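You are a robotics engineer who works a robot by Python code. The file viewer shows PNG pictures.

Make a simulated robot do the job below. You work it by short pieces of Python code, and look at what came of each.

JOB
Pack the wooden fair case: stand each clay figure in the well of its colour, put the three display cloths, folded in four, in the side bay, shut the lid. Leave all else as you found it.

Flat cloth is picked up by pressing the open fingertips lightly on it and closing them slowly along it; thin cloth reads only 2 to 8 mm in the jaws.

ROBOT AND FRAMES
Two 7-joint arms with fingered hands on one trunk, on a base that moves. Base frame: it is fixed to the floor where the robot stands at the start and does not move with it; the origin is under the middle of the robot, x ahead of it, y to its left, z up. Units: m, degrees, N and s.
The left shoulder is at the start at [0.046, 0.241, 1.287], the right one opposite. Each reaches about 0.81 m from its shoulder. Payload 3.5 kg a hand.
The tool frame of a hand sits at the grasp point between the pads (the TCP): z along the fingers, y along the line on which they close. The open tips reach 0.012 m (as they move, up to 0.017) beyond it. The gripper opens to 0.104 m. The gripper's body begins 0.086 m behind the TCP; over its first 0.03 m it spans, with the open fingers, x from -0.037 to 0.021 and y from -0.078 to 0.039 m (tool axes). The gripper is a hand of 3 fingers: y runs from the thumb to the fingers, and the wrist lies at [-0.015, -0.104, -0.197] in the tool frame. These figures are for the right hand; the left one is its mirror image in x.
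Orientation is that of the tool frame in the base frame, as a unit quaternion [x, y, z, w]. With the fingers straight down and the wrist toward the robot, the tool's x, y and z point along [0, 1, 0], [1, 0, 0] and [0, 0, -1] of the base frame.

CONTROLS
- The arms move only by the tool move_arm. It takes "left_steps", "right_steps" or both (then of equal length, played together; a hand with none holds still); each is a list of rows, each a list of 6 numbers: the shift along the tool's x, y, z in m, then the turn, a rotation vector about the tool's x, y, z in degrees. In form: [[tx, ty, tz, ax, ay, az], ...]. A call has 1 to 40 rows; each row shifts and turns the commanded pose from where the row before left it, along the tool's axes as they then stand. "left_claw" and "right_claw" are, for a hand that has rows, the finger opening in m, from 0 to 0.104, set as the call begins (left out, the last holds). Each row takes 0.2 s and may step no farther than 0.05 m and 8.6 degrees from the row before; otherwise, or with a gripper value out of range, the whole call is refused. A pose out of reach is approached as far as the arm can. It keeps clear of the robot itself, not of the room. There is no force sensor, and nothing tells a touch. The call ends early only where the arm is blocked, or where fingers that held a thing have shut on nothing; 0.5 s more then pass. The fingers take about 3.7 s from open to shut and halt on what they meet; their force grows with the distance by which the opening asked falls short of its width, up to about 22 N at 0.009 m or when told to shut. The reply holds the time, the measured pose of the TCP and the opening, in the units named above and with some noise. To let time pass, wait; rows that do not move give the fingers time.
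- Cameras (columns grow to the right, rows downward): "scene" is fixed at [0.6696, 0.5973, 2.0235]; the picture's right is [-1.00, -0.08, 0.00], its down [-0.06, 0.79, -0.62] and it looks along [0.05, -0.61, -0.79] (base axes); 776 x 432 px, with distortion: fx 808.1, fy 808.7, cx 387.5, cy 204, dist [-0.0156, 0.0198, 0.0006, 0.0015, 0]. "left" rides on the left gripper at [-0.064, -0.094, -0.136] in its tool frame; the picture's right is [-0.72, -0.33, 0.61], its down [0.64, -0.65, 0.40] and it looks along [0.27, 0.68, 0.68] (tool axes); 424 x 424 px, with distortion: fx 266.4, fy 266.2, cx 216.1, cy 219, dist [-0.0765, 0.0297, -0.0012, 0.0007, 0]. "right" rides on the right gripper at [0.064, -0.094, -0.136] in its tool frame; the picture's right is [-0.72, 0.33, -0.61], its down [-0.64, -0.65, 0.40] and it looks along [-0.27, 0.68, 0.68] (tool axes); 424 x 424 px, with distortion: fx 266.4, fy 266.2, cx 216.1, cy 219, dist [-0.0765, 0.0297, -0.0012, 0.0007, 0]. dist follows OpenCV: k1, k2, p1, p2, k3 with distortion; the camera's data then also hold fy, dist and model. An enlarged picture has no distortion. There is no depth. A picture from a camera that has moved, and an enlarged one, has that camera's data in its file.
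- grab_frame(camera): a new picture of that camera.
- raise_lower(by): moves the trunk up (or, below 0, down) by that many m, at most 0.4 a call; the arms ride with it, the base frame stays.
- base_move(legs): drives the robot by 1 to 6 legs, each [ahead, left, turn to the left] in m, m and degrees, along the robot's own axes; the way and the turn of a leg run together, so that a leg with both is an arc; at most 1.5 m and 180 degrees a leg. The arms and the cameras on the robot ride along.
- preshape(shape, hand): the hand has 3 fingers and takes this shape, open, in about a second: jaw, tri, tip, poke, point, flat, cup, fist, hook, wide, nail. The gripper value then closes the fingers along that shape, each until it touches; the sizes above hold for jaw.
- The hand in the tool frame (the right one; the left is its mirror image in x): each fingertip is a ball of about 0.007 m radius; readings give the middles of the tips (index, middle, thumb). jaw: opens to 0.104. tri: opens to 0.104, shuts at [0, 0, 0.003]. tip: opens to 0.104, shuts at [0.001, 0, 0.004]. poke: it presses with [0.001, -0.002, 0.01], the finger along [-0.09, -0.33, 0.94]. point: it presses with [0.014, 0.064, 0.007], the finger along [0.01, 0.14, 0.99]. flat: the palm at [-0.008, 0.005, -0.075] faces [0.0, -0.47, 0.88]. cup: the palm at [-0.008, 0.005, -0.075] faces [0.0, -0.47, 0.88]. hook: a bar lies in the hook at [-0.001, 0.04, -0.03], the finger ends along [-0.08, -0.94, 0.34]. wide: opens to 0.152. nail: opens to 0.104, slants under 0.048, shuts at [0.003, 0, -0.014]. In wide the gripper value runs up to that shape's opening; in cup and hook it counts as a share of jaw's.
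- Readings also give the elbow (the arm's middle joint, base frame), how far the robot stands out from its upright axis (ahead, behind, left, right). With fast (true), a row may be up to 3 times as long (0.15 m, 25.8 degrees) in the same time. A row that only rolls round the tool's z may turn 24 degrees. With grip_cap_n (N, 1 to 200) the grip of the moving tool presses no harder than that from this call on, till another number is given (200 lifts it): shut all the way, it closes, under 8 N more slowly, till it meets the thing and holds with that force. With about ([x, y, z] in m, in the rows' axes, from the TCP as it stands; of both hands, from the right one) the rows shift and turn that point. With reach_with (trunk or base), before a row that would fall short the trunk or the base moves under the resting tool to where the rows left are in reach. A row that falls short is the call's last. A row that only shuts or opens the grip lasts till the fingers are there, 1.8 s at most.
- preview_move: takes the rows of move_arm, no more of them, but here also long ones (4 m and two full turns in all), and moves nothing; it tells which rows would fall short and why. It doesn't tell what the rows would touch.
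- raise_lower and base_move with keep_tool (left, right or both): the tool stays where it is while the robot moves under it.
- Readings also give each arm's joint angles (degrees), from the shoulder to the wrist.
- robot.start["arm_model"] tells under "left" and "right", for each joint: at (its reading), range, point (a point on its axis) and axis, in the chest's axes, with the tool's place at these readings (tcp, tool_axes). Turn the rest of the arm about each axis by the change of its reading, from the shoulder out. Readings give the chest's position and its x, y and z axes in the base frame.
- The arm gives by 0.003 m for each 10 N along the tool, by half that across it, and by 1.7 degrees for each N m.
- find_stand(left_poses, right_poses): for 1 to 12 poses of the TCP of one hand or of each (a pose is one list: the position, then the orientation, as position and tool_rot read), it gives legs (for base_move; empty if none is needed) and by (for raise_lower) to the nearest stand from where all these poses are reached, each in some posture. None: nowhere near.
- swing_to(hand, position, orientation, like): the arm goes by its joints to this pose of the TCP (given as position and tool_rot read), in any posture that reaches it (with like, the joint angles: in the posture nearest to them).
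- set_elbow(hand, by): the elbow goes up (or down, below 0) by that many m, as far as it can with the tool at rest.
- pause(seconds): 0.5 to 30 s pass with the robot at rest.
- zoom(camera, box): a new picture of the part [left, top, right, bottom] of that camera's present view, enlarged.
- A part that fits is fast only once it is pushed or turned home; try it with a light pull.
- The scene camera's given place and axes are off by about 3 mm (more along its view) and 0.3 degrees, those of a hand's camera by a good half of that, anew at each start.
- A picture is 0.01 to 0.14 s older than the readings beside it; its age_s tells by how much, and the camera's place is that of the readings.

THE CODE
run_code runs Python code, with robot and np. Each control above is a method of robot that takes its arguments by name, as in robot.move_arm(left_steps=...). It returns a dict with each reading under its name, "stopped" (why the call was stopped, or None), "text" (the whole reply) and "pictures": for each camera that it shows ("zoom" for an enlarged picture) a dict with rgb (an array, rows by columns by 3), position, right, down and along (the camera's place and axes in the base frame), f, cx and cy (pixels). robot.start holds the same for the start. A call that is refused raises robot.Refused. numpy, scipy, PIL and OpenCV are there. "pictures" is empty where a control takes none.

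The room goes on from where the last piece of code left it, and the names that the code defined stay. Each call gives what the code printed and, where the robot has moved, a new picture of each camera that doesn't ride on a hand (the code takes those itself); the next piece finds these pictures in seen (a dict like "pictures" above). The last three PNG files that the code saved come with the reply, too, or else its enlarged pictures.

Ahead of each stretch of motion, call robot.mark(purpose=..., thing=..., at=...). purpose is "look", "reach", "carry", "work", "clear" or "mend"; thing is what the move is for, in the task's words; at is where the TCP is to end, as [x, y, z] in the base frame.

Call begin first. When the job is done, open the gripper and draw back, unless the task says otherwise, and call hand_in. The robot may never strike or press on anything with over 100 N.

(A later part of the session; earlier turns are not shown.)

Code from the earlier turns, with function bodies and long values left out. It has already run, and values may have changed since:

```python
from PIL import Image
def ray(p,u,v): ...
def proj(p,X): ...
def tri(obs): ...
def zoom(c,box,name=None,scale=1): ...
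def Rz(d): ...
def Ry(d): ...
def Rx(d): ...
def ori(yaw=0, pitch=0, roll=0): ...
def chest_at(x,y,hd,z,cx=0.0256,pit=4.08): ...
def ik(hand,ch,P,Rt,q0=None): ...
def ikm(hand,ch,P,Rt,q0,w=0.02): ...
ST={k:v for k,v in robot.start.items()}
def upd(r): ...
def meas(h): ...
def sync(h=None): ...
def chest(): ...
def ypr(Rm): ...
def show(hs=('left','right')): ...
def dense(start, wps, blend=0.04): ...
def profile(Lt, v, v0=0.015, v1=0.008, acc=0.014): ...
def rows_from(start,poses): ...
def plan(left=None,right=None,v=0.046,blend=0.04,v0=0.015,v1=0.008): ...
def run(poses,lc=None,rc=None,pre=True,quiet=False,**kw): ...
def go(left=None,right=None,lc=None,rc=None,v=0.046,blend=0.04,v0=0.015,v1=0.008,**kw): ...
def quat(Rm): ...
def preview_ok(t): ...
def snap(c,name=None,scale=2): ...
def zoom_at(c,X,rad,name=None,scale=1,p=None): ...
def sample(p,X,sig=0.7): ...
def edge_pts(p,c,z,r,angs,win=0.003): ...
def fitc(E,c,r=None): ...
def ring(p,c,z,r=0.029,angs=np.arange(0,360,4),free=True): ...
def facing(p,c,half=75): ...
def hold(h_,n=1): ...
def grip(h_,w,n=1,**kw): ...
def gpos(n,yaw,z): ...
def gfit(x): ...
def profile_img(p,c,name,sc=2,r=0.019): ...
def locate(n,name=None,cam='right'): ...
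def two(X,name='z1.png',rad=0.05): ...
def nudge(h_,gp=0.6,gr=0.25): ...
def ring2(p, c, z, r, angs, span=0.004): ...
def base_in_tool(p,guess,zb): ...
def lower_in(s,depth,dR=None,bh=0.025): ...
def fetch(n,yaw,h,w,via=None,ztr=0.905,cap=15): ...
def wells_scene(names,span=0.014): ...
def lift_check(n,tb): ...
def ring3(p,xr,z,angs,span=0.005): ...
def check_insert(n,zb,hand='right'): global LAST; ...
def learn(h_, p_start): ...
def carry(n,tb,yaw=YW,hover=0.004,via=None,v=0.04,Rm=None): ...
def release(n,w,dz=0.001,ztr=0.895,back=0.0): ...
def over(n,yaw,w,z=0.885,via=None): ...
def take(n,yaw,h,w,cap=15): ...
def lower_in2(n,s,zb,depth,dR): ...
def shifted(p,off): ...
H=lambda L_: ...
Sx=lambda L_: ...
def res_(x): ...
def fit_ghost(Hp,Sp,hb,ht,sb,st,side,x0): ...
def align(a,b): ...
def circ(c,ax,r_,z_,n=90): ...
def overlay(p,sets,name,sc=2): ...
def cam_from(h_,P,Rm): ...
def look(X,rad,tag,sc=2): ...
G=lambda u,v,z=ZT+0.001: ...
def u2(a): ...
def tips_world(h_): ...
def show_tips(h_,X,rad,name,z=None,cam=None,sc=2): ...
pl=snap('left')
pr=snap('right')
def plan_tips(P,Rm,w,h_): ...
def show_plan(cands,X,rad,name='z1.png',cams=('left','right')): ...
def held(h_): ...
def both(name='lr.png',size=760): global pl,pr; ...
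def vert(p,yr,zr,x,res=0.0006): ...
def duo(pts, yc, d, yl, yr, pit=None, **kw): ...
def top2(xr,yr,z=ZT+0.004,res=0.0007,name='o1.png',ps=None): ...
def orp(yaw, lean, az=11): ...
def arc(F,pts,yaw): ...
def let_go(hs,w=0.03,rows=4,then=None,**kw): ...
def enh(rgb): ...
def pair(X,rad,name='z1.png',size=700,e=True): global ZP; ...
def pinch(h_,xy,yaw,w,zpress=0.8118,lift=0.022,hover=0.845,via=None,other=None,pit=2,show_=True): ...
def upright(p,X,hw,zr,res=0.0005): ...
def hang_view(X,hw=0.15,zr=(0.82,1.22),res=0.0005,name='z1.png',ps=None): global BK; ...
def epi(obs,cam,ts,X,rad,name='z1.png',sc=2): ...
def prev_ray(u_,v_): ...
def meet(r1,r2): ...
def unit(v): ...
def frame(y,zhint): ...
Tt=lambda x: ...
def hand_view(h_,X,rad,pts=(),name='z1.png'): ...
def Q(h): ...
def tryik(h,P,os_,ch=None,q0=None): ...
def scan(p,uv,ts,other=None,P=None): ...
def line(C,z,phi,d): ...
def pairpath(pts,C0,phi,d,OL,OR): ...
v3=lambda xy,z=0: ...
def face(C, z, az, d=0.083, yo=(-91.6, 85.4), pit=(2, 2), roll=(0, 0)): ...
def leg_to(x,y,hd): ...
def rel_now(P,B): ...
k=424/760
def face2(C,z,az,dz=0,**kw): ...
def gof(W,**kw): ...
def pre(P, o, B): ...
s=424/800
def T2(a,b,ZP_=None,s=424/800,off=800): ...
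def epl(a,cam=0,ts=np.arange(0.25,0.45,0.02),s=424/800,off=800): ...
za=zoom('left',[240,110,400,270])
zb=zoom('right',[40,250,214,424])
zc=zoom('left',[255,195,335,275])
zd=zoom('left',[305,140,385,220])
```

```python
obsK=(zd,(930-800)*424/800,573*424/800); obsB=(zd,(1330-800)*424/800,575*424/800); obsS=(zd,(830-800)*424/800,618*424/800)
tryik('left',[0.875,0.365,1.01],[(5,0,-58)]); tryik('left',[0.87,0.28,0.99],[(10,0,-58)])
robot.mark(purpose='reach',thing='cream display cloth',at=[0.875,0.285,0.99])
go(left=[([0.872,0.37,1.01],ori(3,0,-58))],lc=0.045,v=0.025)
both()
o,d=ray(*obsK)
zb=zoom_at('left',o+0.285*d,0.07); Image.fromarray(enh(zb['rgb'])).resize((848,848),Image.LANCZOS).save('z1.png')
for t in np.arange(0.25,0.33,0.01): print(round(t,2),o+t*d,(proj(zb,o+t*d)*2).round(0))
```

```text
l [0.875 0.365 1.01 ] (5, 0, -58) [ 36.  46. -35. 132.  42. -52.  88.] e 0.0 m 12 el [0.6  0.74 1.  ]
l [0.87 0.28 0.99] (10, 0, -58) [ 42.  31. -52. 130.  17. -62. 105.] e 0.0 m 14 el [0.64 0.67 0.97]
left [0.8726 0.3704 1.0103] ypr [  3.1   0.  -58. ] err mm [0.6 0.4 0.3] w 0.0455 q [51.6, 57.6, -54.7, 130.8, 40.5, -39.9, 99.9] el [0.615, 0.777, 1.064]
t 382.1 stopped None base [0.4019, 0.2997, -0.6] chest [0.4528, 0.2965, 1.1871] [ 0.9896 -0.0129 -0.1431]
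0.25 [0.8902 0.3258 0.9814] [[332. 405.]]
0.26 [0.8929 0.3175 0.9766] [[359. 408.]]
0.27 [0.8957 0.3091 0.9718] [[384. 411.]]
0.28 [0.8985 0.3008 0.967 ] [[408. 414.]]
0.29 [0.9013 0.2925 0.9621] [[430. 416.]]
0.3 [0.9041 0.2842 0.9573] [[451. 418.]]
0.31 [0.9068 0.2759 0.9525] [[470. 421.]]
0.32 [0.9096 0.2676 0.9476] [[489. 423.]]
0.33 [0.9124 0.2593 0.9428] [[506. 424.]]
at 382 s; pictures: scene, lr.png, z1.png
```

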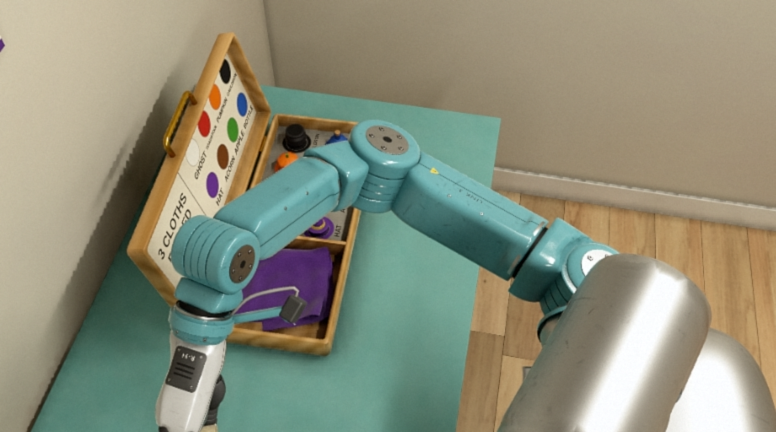

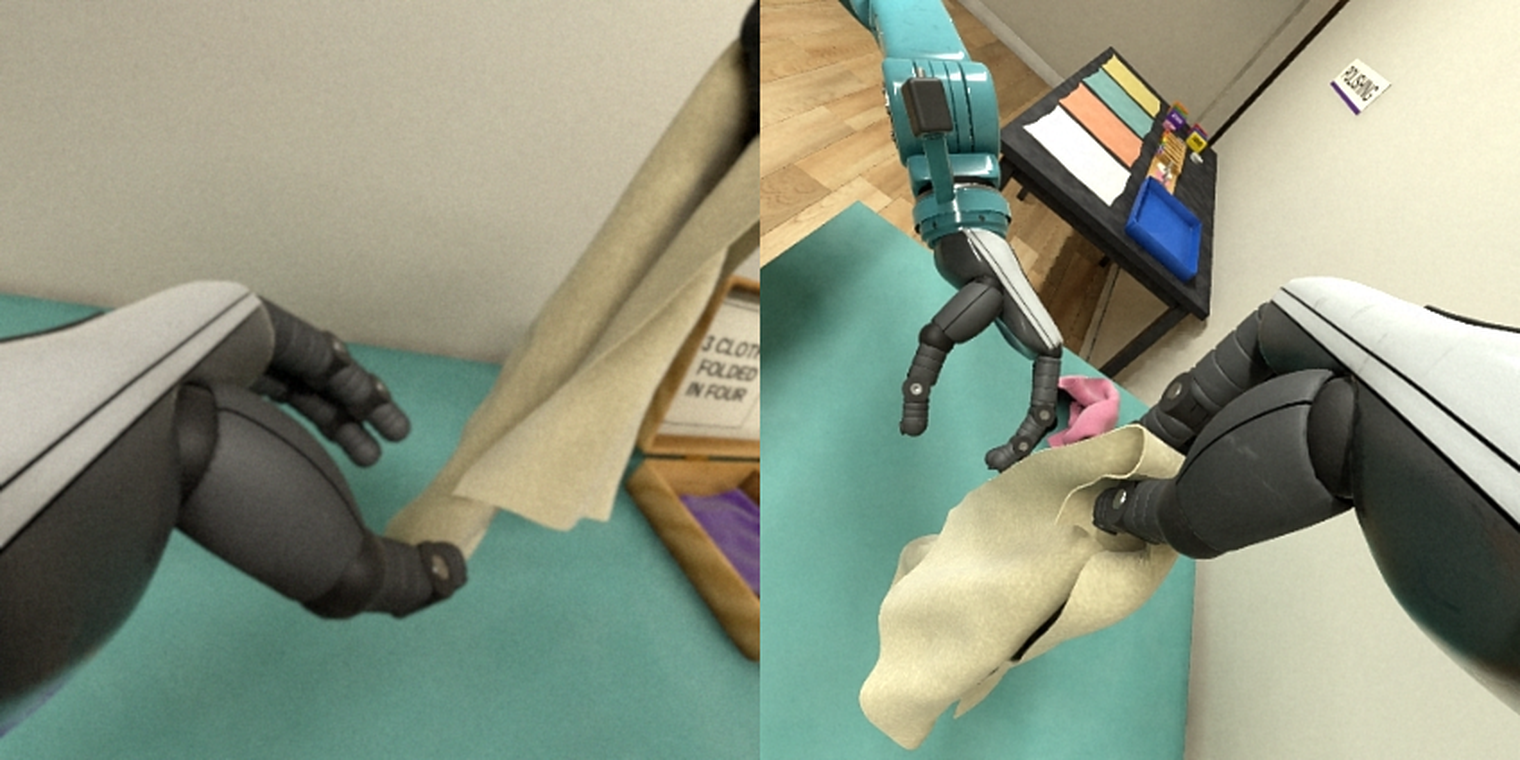

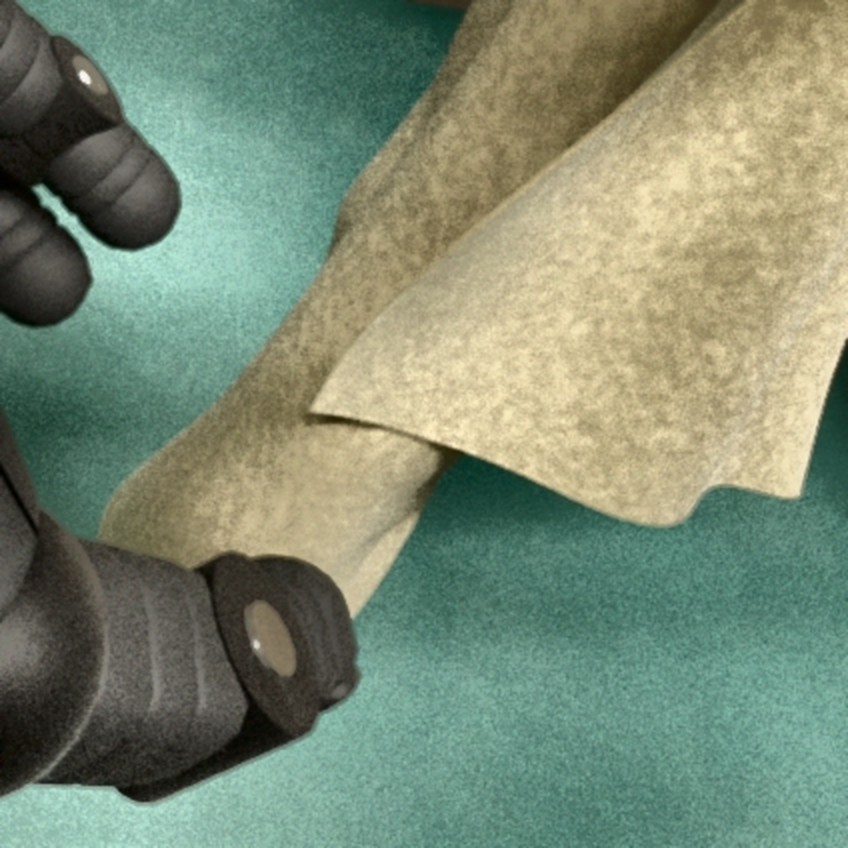

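```python
K=tri([obsK,(zb,309/2,411/2)]); B=tri([obsB,(zb,680/2,522/2)]); B2=tri([(zd,(1394-800)*s,500*s),(zb,800/2,497/2)])
print('tip',K,'bend',B,B2, 'shadow',tri([obsS,(zb,309/2,418/2)]))
print(np.linalg.norm(K[0]-ST['right_position']))
# edge above the tip
for a in [(1000,425),(1140,250)]:
    o,d=ray(zd,(a[0]-800)*s,a[1]*s)
    print(a,[(round(t,3),(o+t*d).round(3),(proj(zb,o+t*d)[0]*2).round(0)) for t in (0.22,0.23,0.24,0.25)])
```

```text
tip (array([0.8876, 0.3322, 0.9848]), [0.0006, 0.0006]) bend (array([0.8734, 0.2601, 0.9682]), [0.0003, 0.0003]) (array([0.879 , 0.224 , 0.9627]), [0.0002, 0.0002]) shadow (array([0.8984, 0.3205, 0.9681]), [0.0004, 0.0004])
0.18831420082398695
(1000, 425) [(0.22, array([0.884, 0.345, 1.007]), array([296., 326.])), (0.23, array([0.887, 0.337, 1.003]), array([331., 329.])), (0.24, array([0.89 , 0.328, 0.999]), array([363., 333.])), (0.25, array([0.893, 0.32 , 0.994]), array([393., 335.]))]
(1140, 250) [(0.22, array([0.883, 0.338, 1.022]), array([389., 255.])), (0.23, array([0.886, 0.329, 1.018]), array([425., 259.])), (0.24, array([0.889, 0.32 , 1.015]), array([459., 262.])), (0.25, array([0.891, 0.312, 1.011]), array([491., 264.]))]
at 382 s; pictures: none, as the robot has not moved
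```

```python
O=ori(10,0,-58)
go(left=[([0.8745,0.342,1.007],ori(9,0,-58)),([0.873,0.324,1.003],O),([0.869,0.301,1.0],O)],lc=0.04,v=0.01,v0=0.008,v1=0.005,blend=0.008)
both()
zb=zoom_at('left',[0.88,0.31,0.995],0.06); Image.fromarray(enh(zb['rgb'])).resize((848,848),Image.LANCZOS).save('z1.png')
```

```text
left [0.8691 0.3009 1.0003] ypr [ 10.1  -0.1 -58. ] err mm [ 0.1 -0.1  0.3] w 0.0396 q [47.6, 38.9, -55.6, 132.3, 19.2, -59.6, 110.6] el [0.649, 0.706, 1.002]
t 384.4 stopped None base [0.4019, 0.2997, -0.6] chest [0.4528, 0.2965, 1.1871] [ 0.9896 -0.0129 -0.143 ]
at 386 s; pictures: scene, lr.png, z1.png
```

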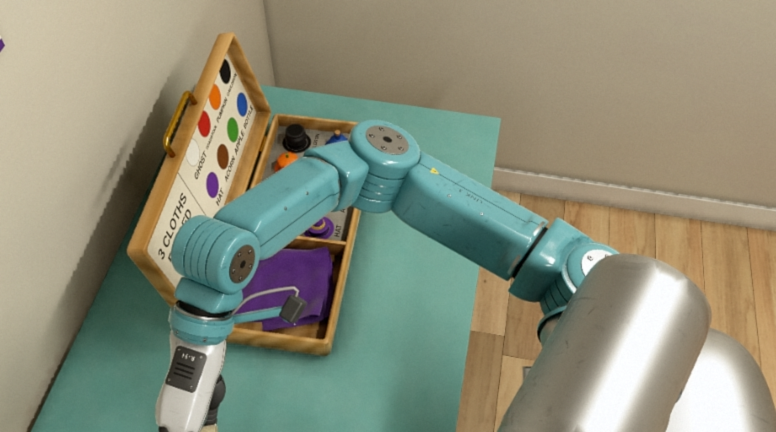

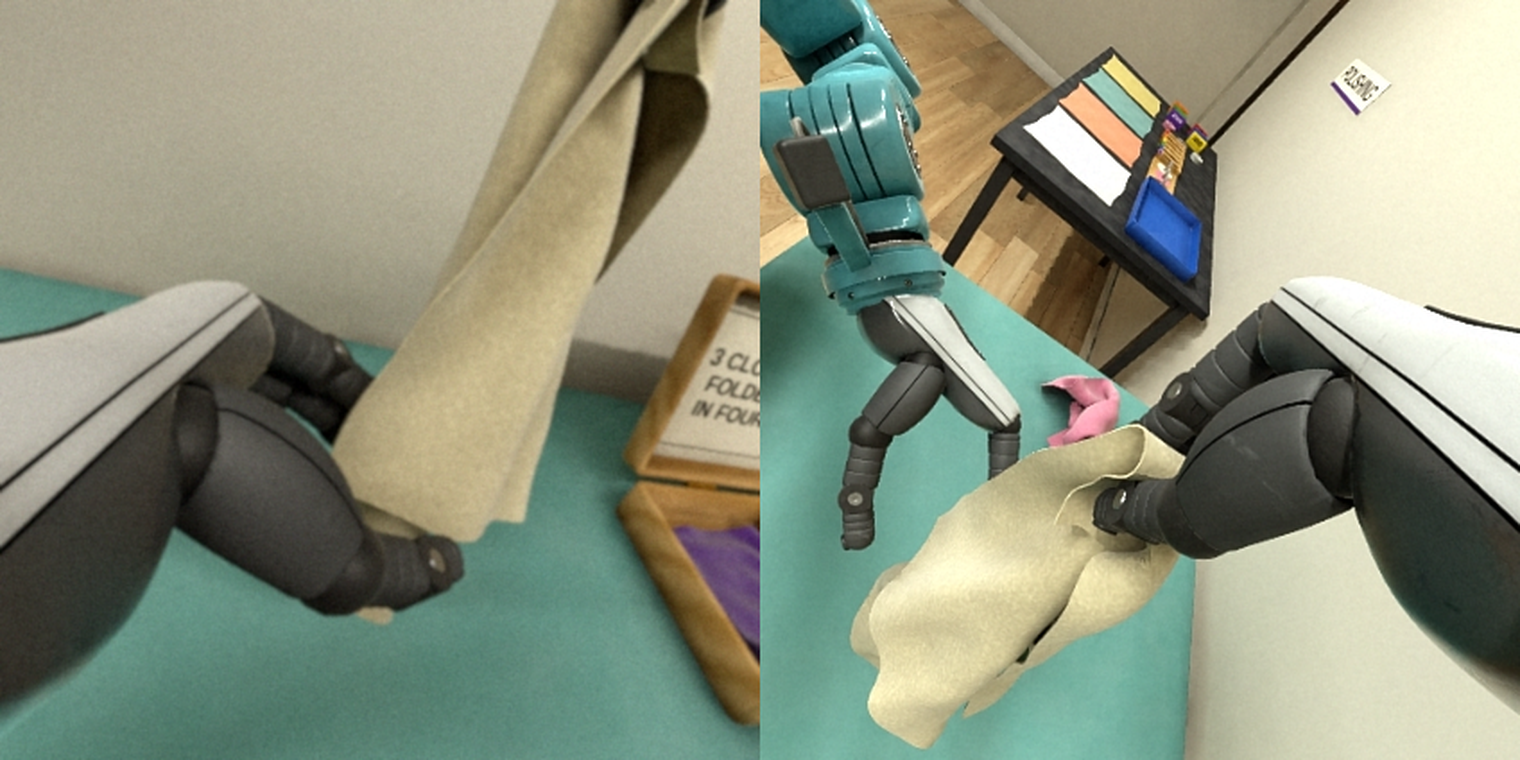

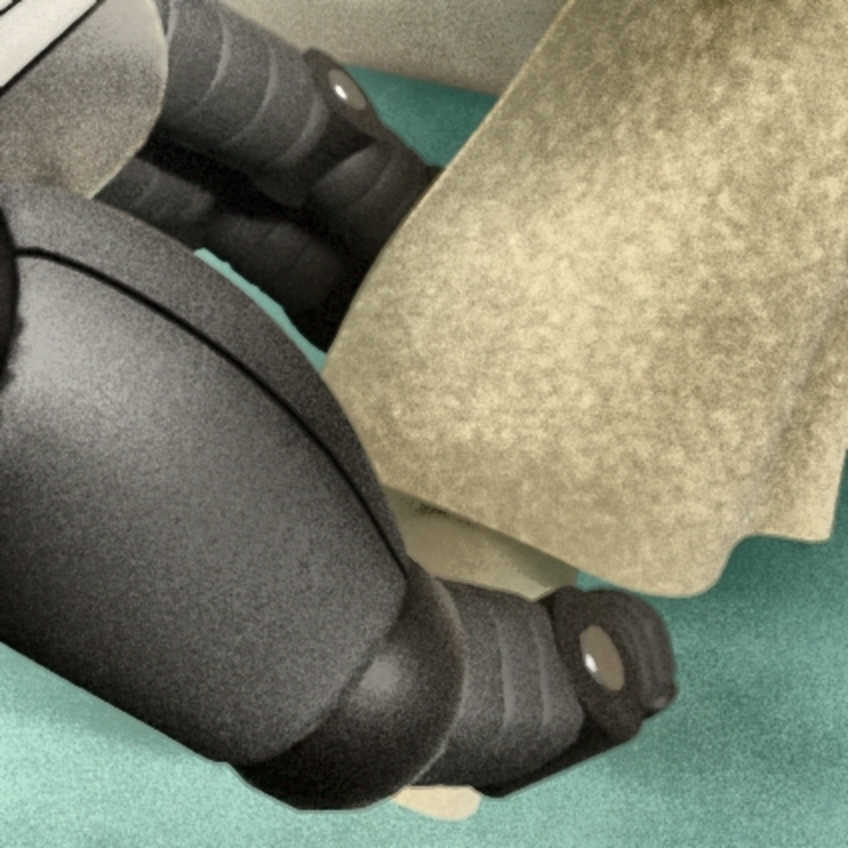

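```python
grip('left',0.0,grip_cap_n=22,quiet=True)
if ST['left_gripper_width']>0.008: grip('left',0.0,quiet=True)
print(held('left'),ST['left_fingertips'])
both()
zb=zoom_at('left',[0.875,0.305,0.998],0.06); Image.fromarray(enh(zb['rgb'])).resize((848,848),Image.LANCZOS).save('z1.png')
```

```text
9.5 [[-0.0071, 0.0025, 0.0046], [0.0114, 0.0007, 0.0049], [0.0005, -0.0079, 0.0043]]
at 389 s; pictures: scene, lr.png, z1.png
```

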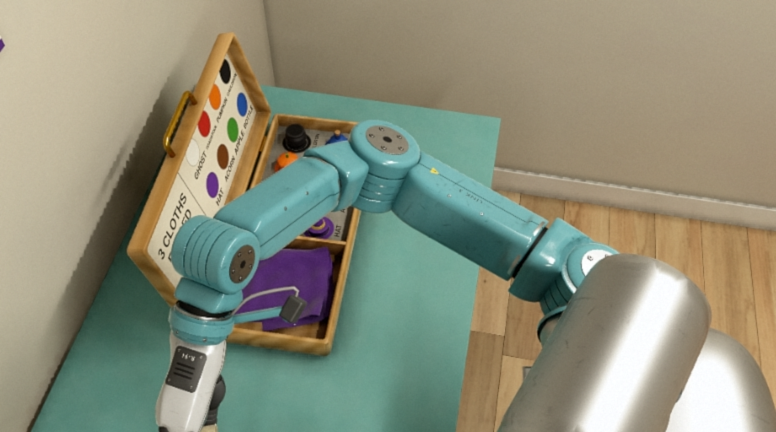

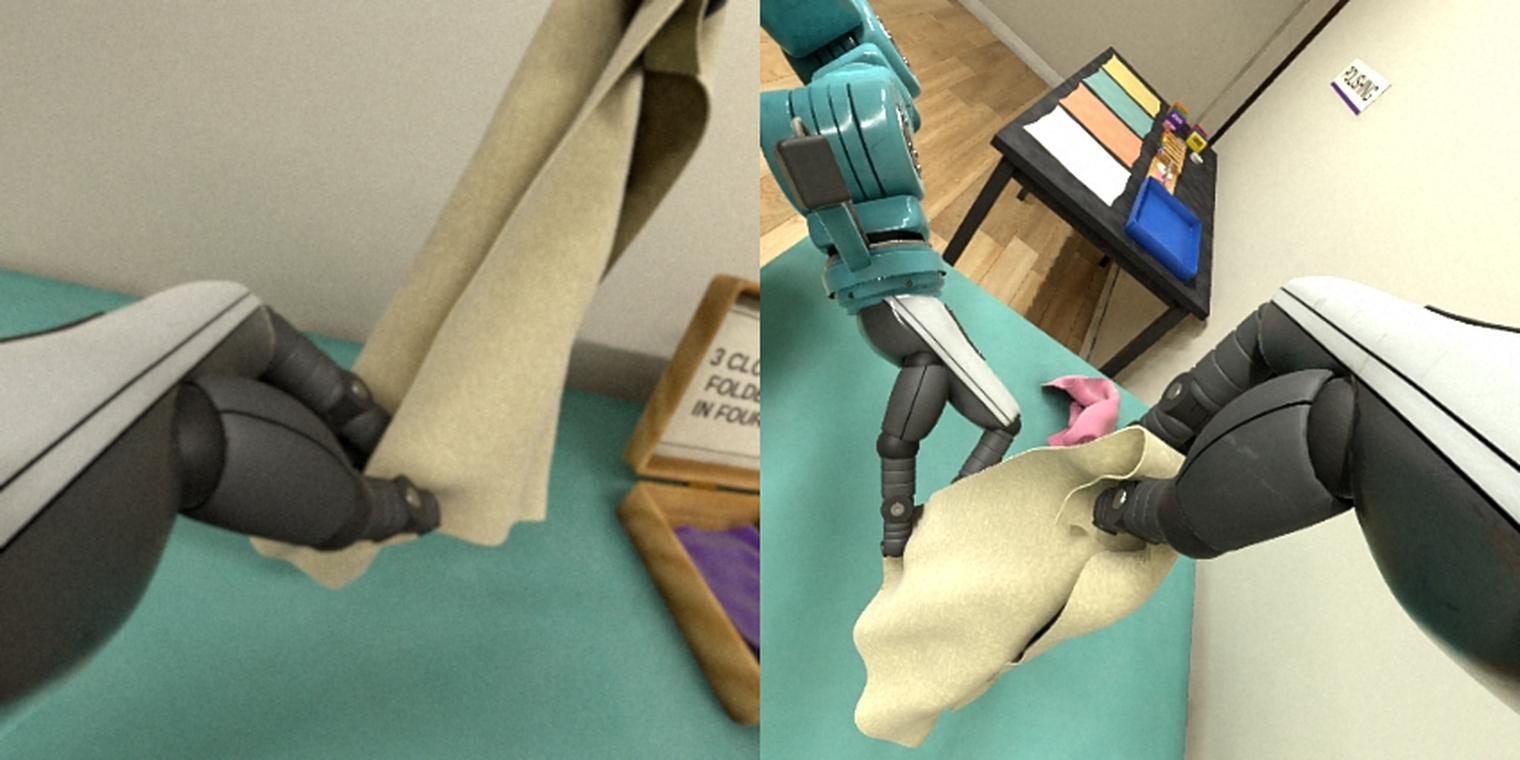

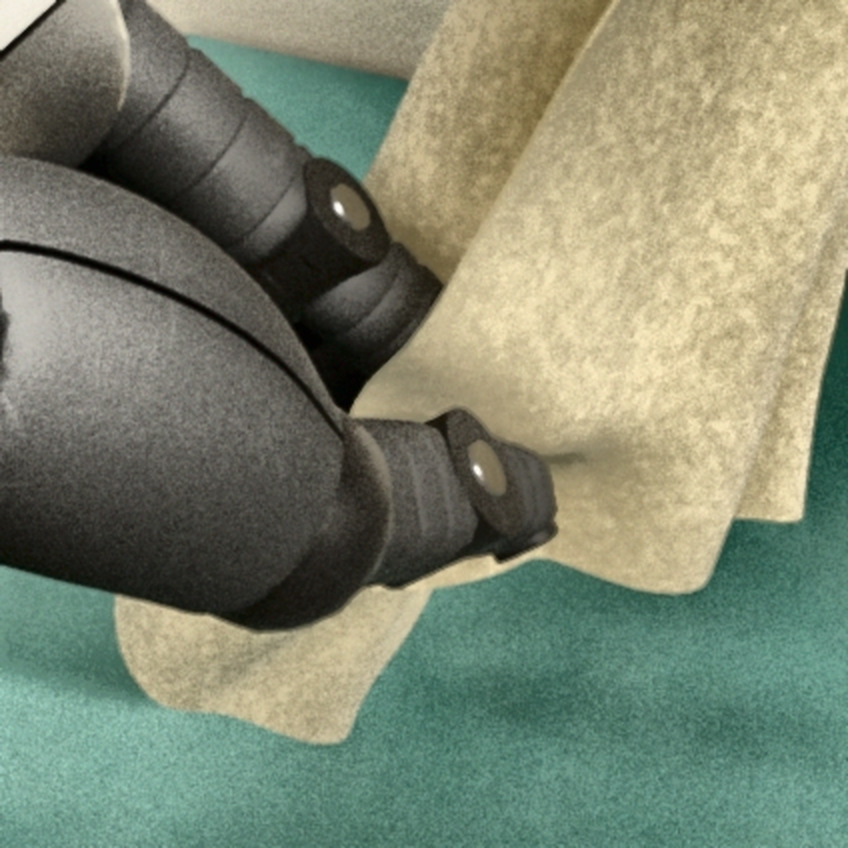

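```python
robot.mark(purpose='work',thing='cream display cloth',at=[0.845,0.36,1.18])
ps_=plan(left=[([0.862,0.375,1.035],ori(-15,2,-50)),([0.865,0.41,1.14],ori(-50,6,-32))],right=[([0.897,0.265,1.13],ori(66,7,8)),([0.89,0.28,1.07],ori(55,5,20))],v=0.03,v1=0.015,blend=0.06)
print([round(float(np.linalg.norm(a[0]-b[0])),3) for a,b in zip(ps_['left'],ps_['right'])])
run(ps_,quiet=True); print(held('left'),held('right'))
if held('left')>4:
    t=plan(left=[([0.845,0.365,1.18],ori(-103,10,-14))],right=[([0.895,0.235,1.02],ori(42,2,38)),([0.895,0.235,0.965],ori(30,0,55))],v=0.03,v0=0.01)
    run(dict(left=hold('left',3)+t['left'],right=hold('right',3)+t['right']),rc=0.042)
    robot.pause(seconds=1.0)
print(held('left'))
both()
hang_view([0.845,0.365,1.0],0.16,(0.78,1.18),ps=[pl,pr])
```

```text
[0.164, 0.155, 0.15, 0.146, 0.143, 0.138, 0.132, 0.127, 0.125, 0.127, 0.134, 0.144, 0.15]
5.5 11.8
left [0.8452 0.3655 1.1802] ypr [-102.6   10.1  -14.1] err mm [0.2 0.5 0.2] w 0.0 q [95.8, 25.4, -51.8, 78.3, 122.6, -98.0, -29.8] el [0.76, 0.642, 1.189]
right [0.8948 0.2344 0.9652] ypr [29.8 -0.  54.9] err mm [-0.2 -0.6  0.2] w 0.0406 q [74.5, 46.6, -78.5, 94.6, 122.4, -37.0, 9.3] el [0.678, -0.147, 1.097]
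t 396.9 stopped None base [0.4019, 0.2997, -0.6] chest [0.453, 0.2966, 1.1866] [ 0.9896 -0.0129 -0.1435]
4.2
[array([0.8376, 0.4867, 1.3104]), array([0.8491, 0.1236, 1.0956])]
at 398 s; pictures: scene, lr.png, z1.png
```

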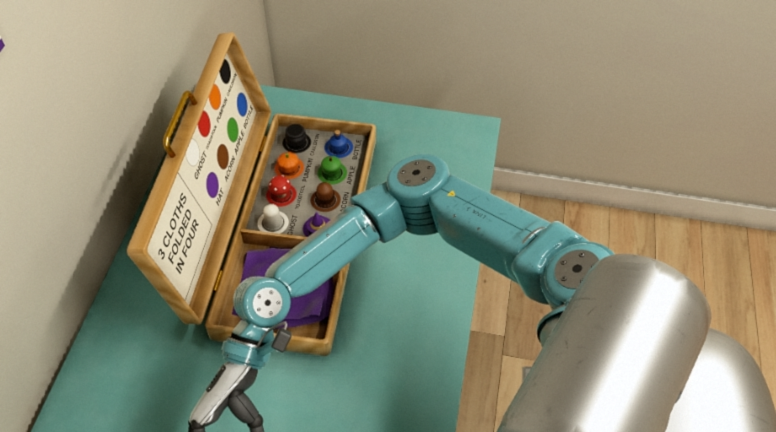

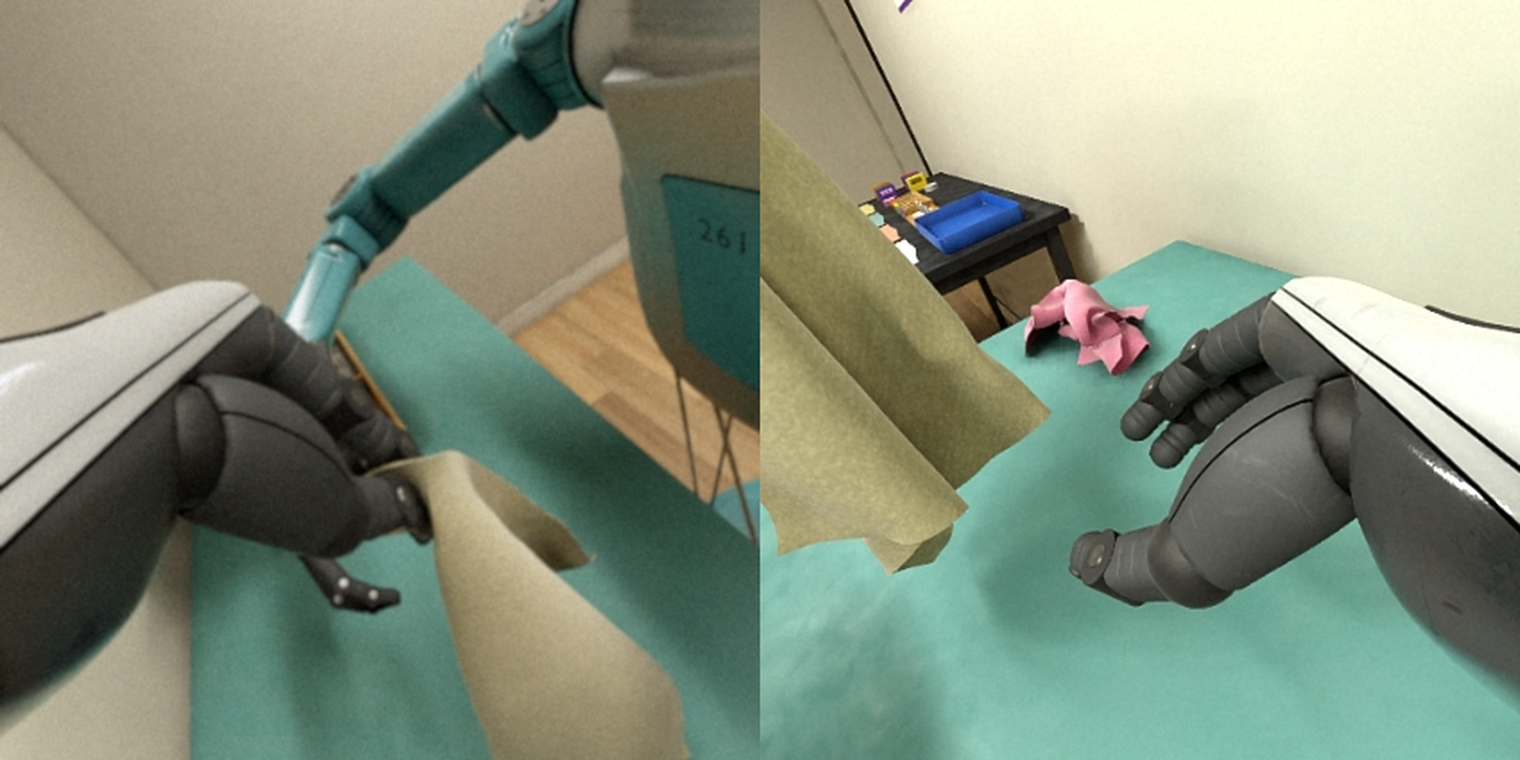

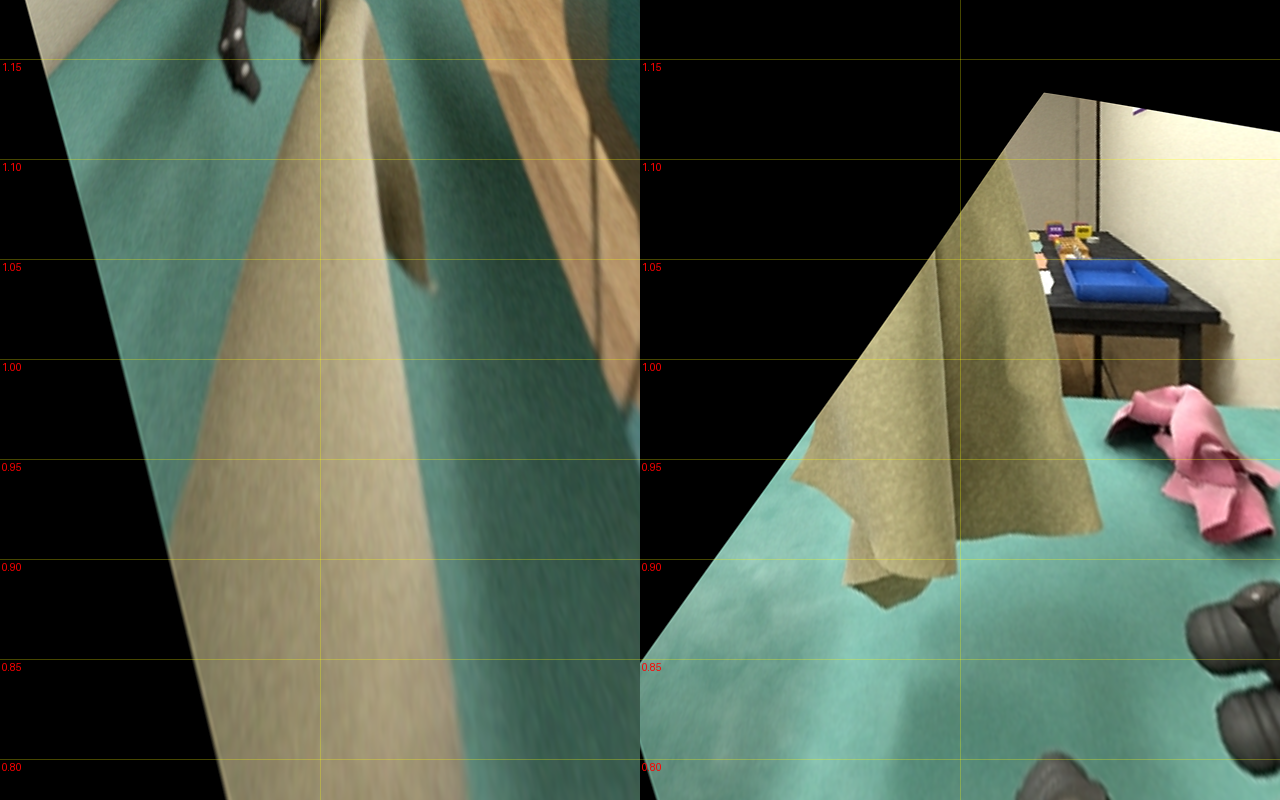

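```python
PL=np.array(ST['left_position'])
za=zoom('right',[0,150,190,340]); Image.fromarray(enh(za['rgb'])).resize((848,848),Image.LANCZOS).save('z1.png')
for uv in [(290,413),(208,510),(20,555),(133,574)]:
    print(uv); scan(pr,(uv[0]*k,uv[1]*k),np.arange(0.24,0.38,0.02),pl)
print(tri([(pr,20*k,555*k),(pl,595*k,557*k)]),tri([(pr,208*k,510*k),(pl,595*k,557*k)]))
```

```text
(290, 413)
   0.24 [0.9005 0.3117 0.9556] 0.237 [[251. 362.]]
   0.26 [0.9047 0.3273 0.944 ] 0.247 [[257. 377.]]
   0.28 [0.909  0.343  0.9323] 0.257 [[264. 392.]]
   0.3 [0.9133 0.3587 0.9206] 0.268 [[271. 408.]]
   0.32 [0.9176 0.3744 0.909 ] 0.281 [[278. 424.]]
   0.34 [0.9219 0.39   0.8973] 0.294 [[286. 441.]]
   0.36 [0.9261 0.4057 0.8856] 0.308 [[294. 458.]]
   0.38 [0.9304 0.4214 0.874 ] 0.323 [[302. 476.]]
(208, 510)
   0.24 [0.8435 0.3066 0.9405] 0.247 [[285. 337.]]
   0.26 [0.843  0.3219 0.9275] 0.256 [[295. 349.]]
   0.28 [0.8425 0.3371 0.9146] 0.267 [[305. 361.]]
   0.3 [0.8421 0.3524 0.9017] 0.279 [[314. 373.]]
   0.32 [0.8416 0.3677 0.8888] 0.291 [[324. 386.]]
   0.34 [0.8411 0.3829 0.8758] 0.305 [[335. 398.]]
   0.36 [0.8407 0.3982 0.8629] 0.319 [[345. 411.]]
   0.38 [0.8402 0.4134 0.85  ] 0.334 [[356. 425.]]
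(20, 555)
   0.24 [0.7777 0.316  0.9711] 0.225 [[322. 302.]]
   0.26 [0.7718 0.332  0.9607] 0.234 [[335. 312.]]
   0.28 [0.7658 0.348  0.9503] 0.244 [[350. 321.]]
   0.3 [0.7599 0.3641 0.94  ] 0.255 [[364. 331.]]
   0.32 [0.7539 0.3801 0.9296] 0.267 [[379. 341.]]
   0.34 [0.748  0.3961 0.9192] 0.28 [[395. 351.]]
   0.36 [0.742  0.4121 0.9088] 0.294 [[411. 362.]]
   0.38 [0.7361 0.4282 0.8985] 0.309 [[429. 374.]]
(133, 574)
   0.24 [0.8038 0.3013 0.9408] 0.251 [[305. 317.]]
   0.26 [0.8    0.3161 0.9279] 0.261 [[316. 326.]]
   0.28 [0.7962 0.3309 0.915 ] 0.272 [[327. 336.]]
   0.3 [0.7925 0.3457 0.9021] 0.284 [[339. 346.]]
   0.32 [0.7887 0.3605 0.8892] 0.296 [[350. 356.]]
   0.34 [0.7849 0.3754 0.8763] 0.31 [[362. 367.]]
   0.36 [0.7811 0.3902 0.8634] 0.324 [[374. 377.]]
   0.38 [0.7774 0.405  0.8505] 0.339 [[387. 388.]]
(array([0.7737, 0.3289, 0.9626]), [0.0007, 0.0007]) (array([0.8071, 0.3175, 0.9391]), [0.0366, 0.0366])
at 399 s; pictures: z1.png
```

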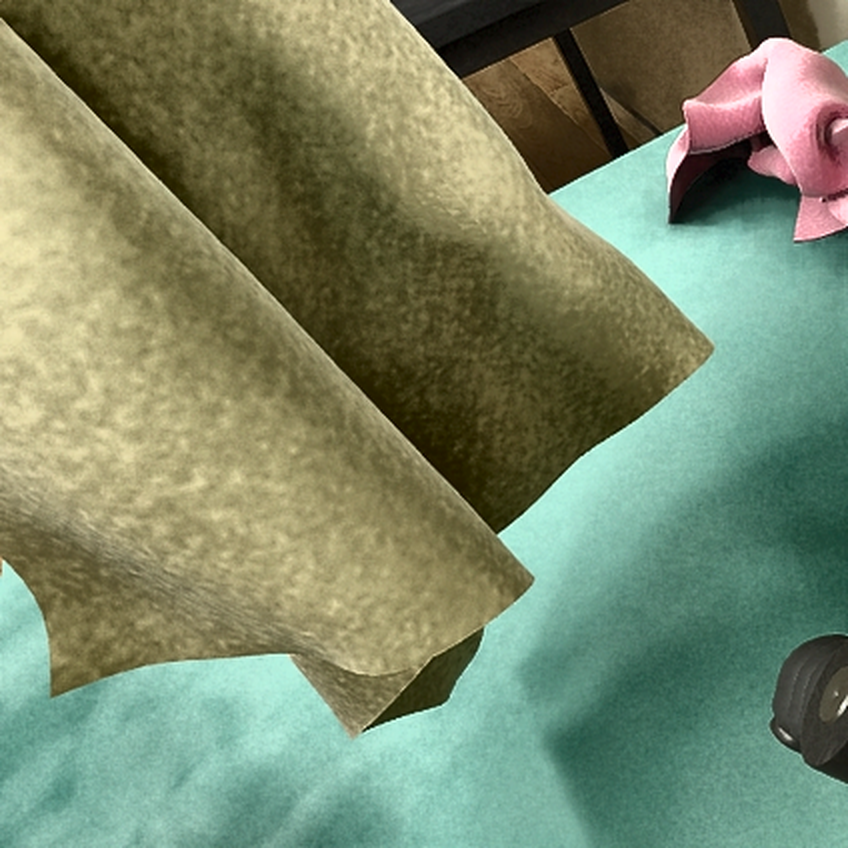

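```python
obsK=(za,714/2,348/2); obsH=(za,580/2,455/2); obsE=(za,590/2,228/2)
robot.mark(purpose='reach',thing='cream display cloth',at=[0.895,0.375,0.935])
go(right=[([0.948,0.315,0.972],ori(50,0,50))],v=0.03)
both()
o,d=ray(*obsK)
zb=zoom_at('right',o+0.30*d,0.08); Image.fromarray(enh(zb['rgb'])).resize((848,848),Image.LANCZOS).save('z1.png')
for t in np.arange(0.27,0.35,0.01): print(round(t,2),o+t*d,(proj(zb,o+t*d)*2).round(0))
```

```text
right [0.947  0.3143 0.9728] ypr [50.1  0.1 50. ] err mm [-1.  -0.7  0.8] w 0.0406 q [81.2, 15.3, -73.8, 51.8, 126.5, -65.2, -12.7] el [0.756, -0.001, 1.104]
t 400.8 stopped None base [0.4019, 0.2997, -0.6] chest [0.4529, 0.2964, 1.1866] [ 0.9896 -0.0129 -0.1434]
0.27 [0.9052 0.3374 0.9405] [[400. 471.]]
0.28 [0.9072 0.3453 0.9347] [[413. 450.]]
0.29 [0.9093 0.3532 0.929 ] [[425. 431.]]
0.3 [0.9114 0.3611 0.9233] [[436. 413.]]
0.31 [0.9135 0.369  0.9175] [[446. 397.]]
0.32 [0.9156 0.377  0.9118] [[455. 382.]]
0.33 [0.9176 0.3849 0.906 ] [[464. 369.]]
0.34 [0.9197 0.3928 0.9003] [[472. 356.]]
at 401 s; pictures: scene, lr.png, z1.png
```

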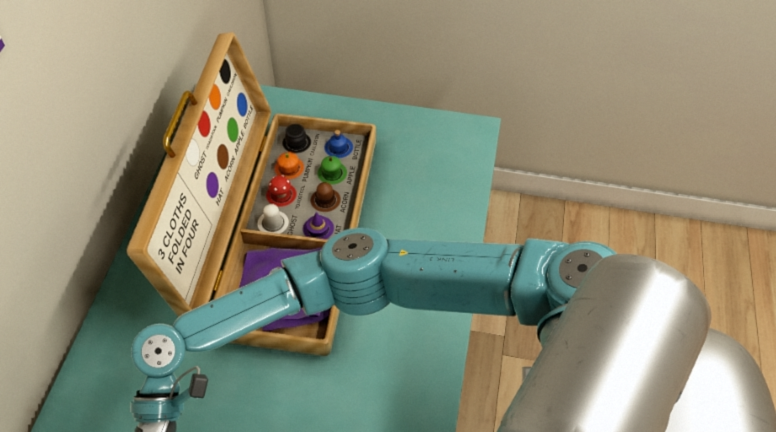

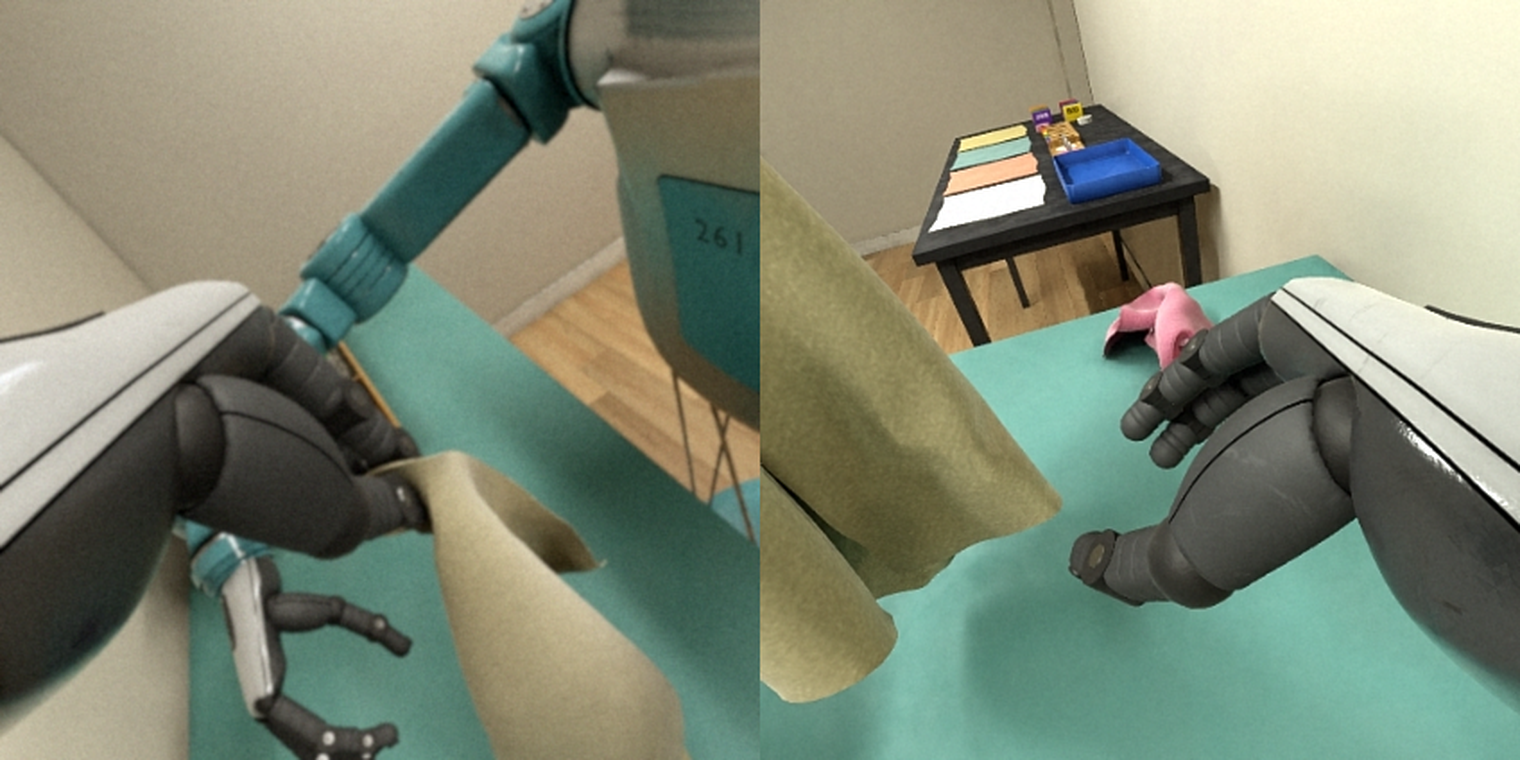

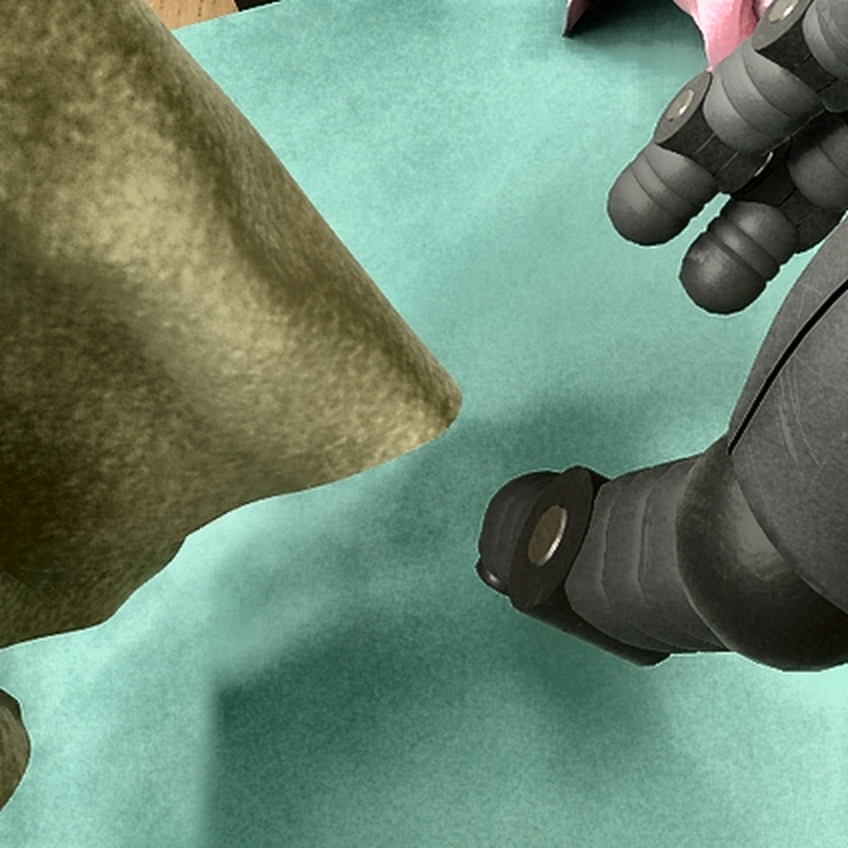

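```python
tryik('left',[0.86,0.39,1.18],[(-12,10,-14)]); tryik('right',[0.905,0.255,1.01],[(15,0,58)])
go(left=[([0.86,0.39,1.18],ori(-12,10,-14))],right=[([0.94,0.27,0.99],ori(35,0,54)),([0.905,0.245,1.005],ori(15,0,58))],v=0.03)
robot.pause(seconds=1.0)
print(held('left'))
PL=np.array(ST['left_position'])
both()
pair([0.896,0.319,0.965],0.08,'z1.png',800)
```

```text
l [0.86 0.39 1.18] (-12, 10, -14) [102.  43. -58. 126.  72. -90.  74.] e 0.0 m 18 el [0.71 0.72 1.22]
r [0.905 0.255 1.01 ] (15, 0, 58) [ 68.  47. -66. 108.  86. -33.  52.] e 0.0 m 36 el [ 0.67 -0.15  1.08]
left [0.8598 0.3904 1.1802] ypr [-12.   10.2 -14. ] err mm [-0.2  0.4  0.2] w 0.0 q [106.8, 44.9, -63.5, 126.3, 73.1, -86.3, 75.6] el [0.705, 0.729, 1.232]
right [0.9047 0.2443 1.0055] ypr [15.1  0.2 58.2] err mm [-0.3 -0.7  0.5] w 0.0406 q [87.9, 51.4, -93.6, 107.4, 102.4, -17.1, 45.2] el [0.673, -0.165, 1.146]
t 405.3 stopped None base [0.4019, 0.2997, -0.6] chest [0.4525, 0.2966, 1.1879] [ 0.9897 -0.0129 -0.1423]
4.1
at 407 s; pictures: scene, lr.png, z1.png
```

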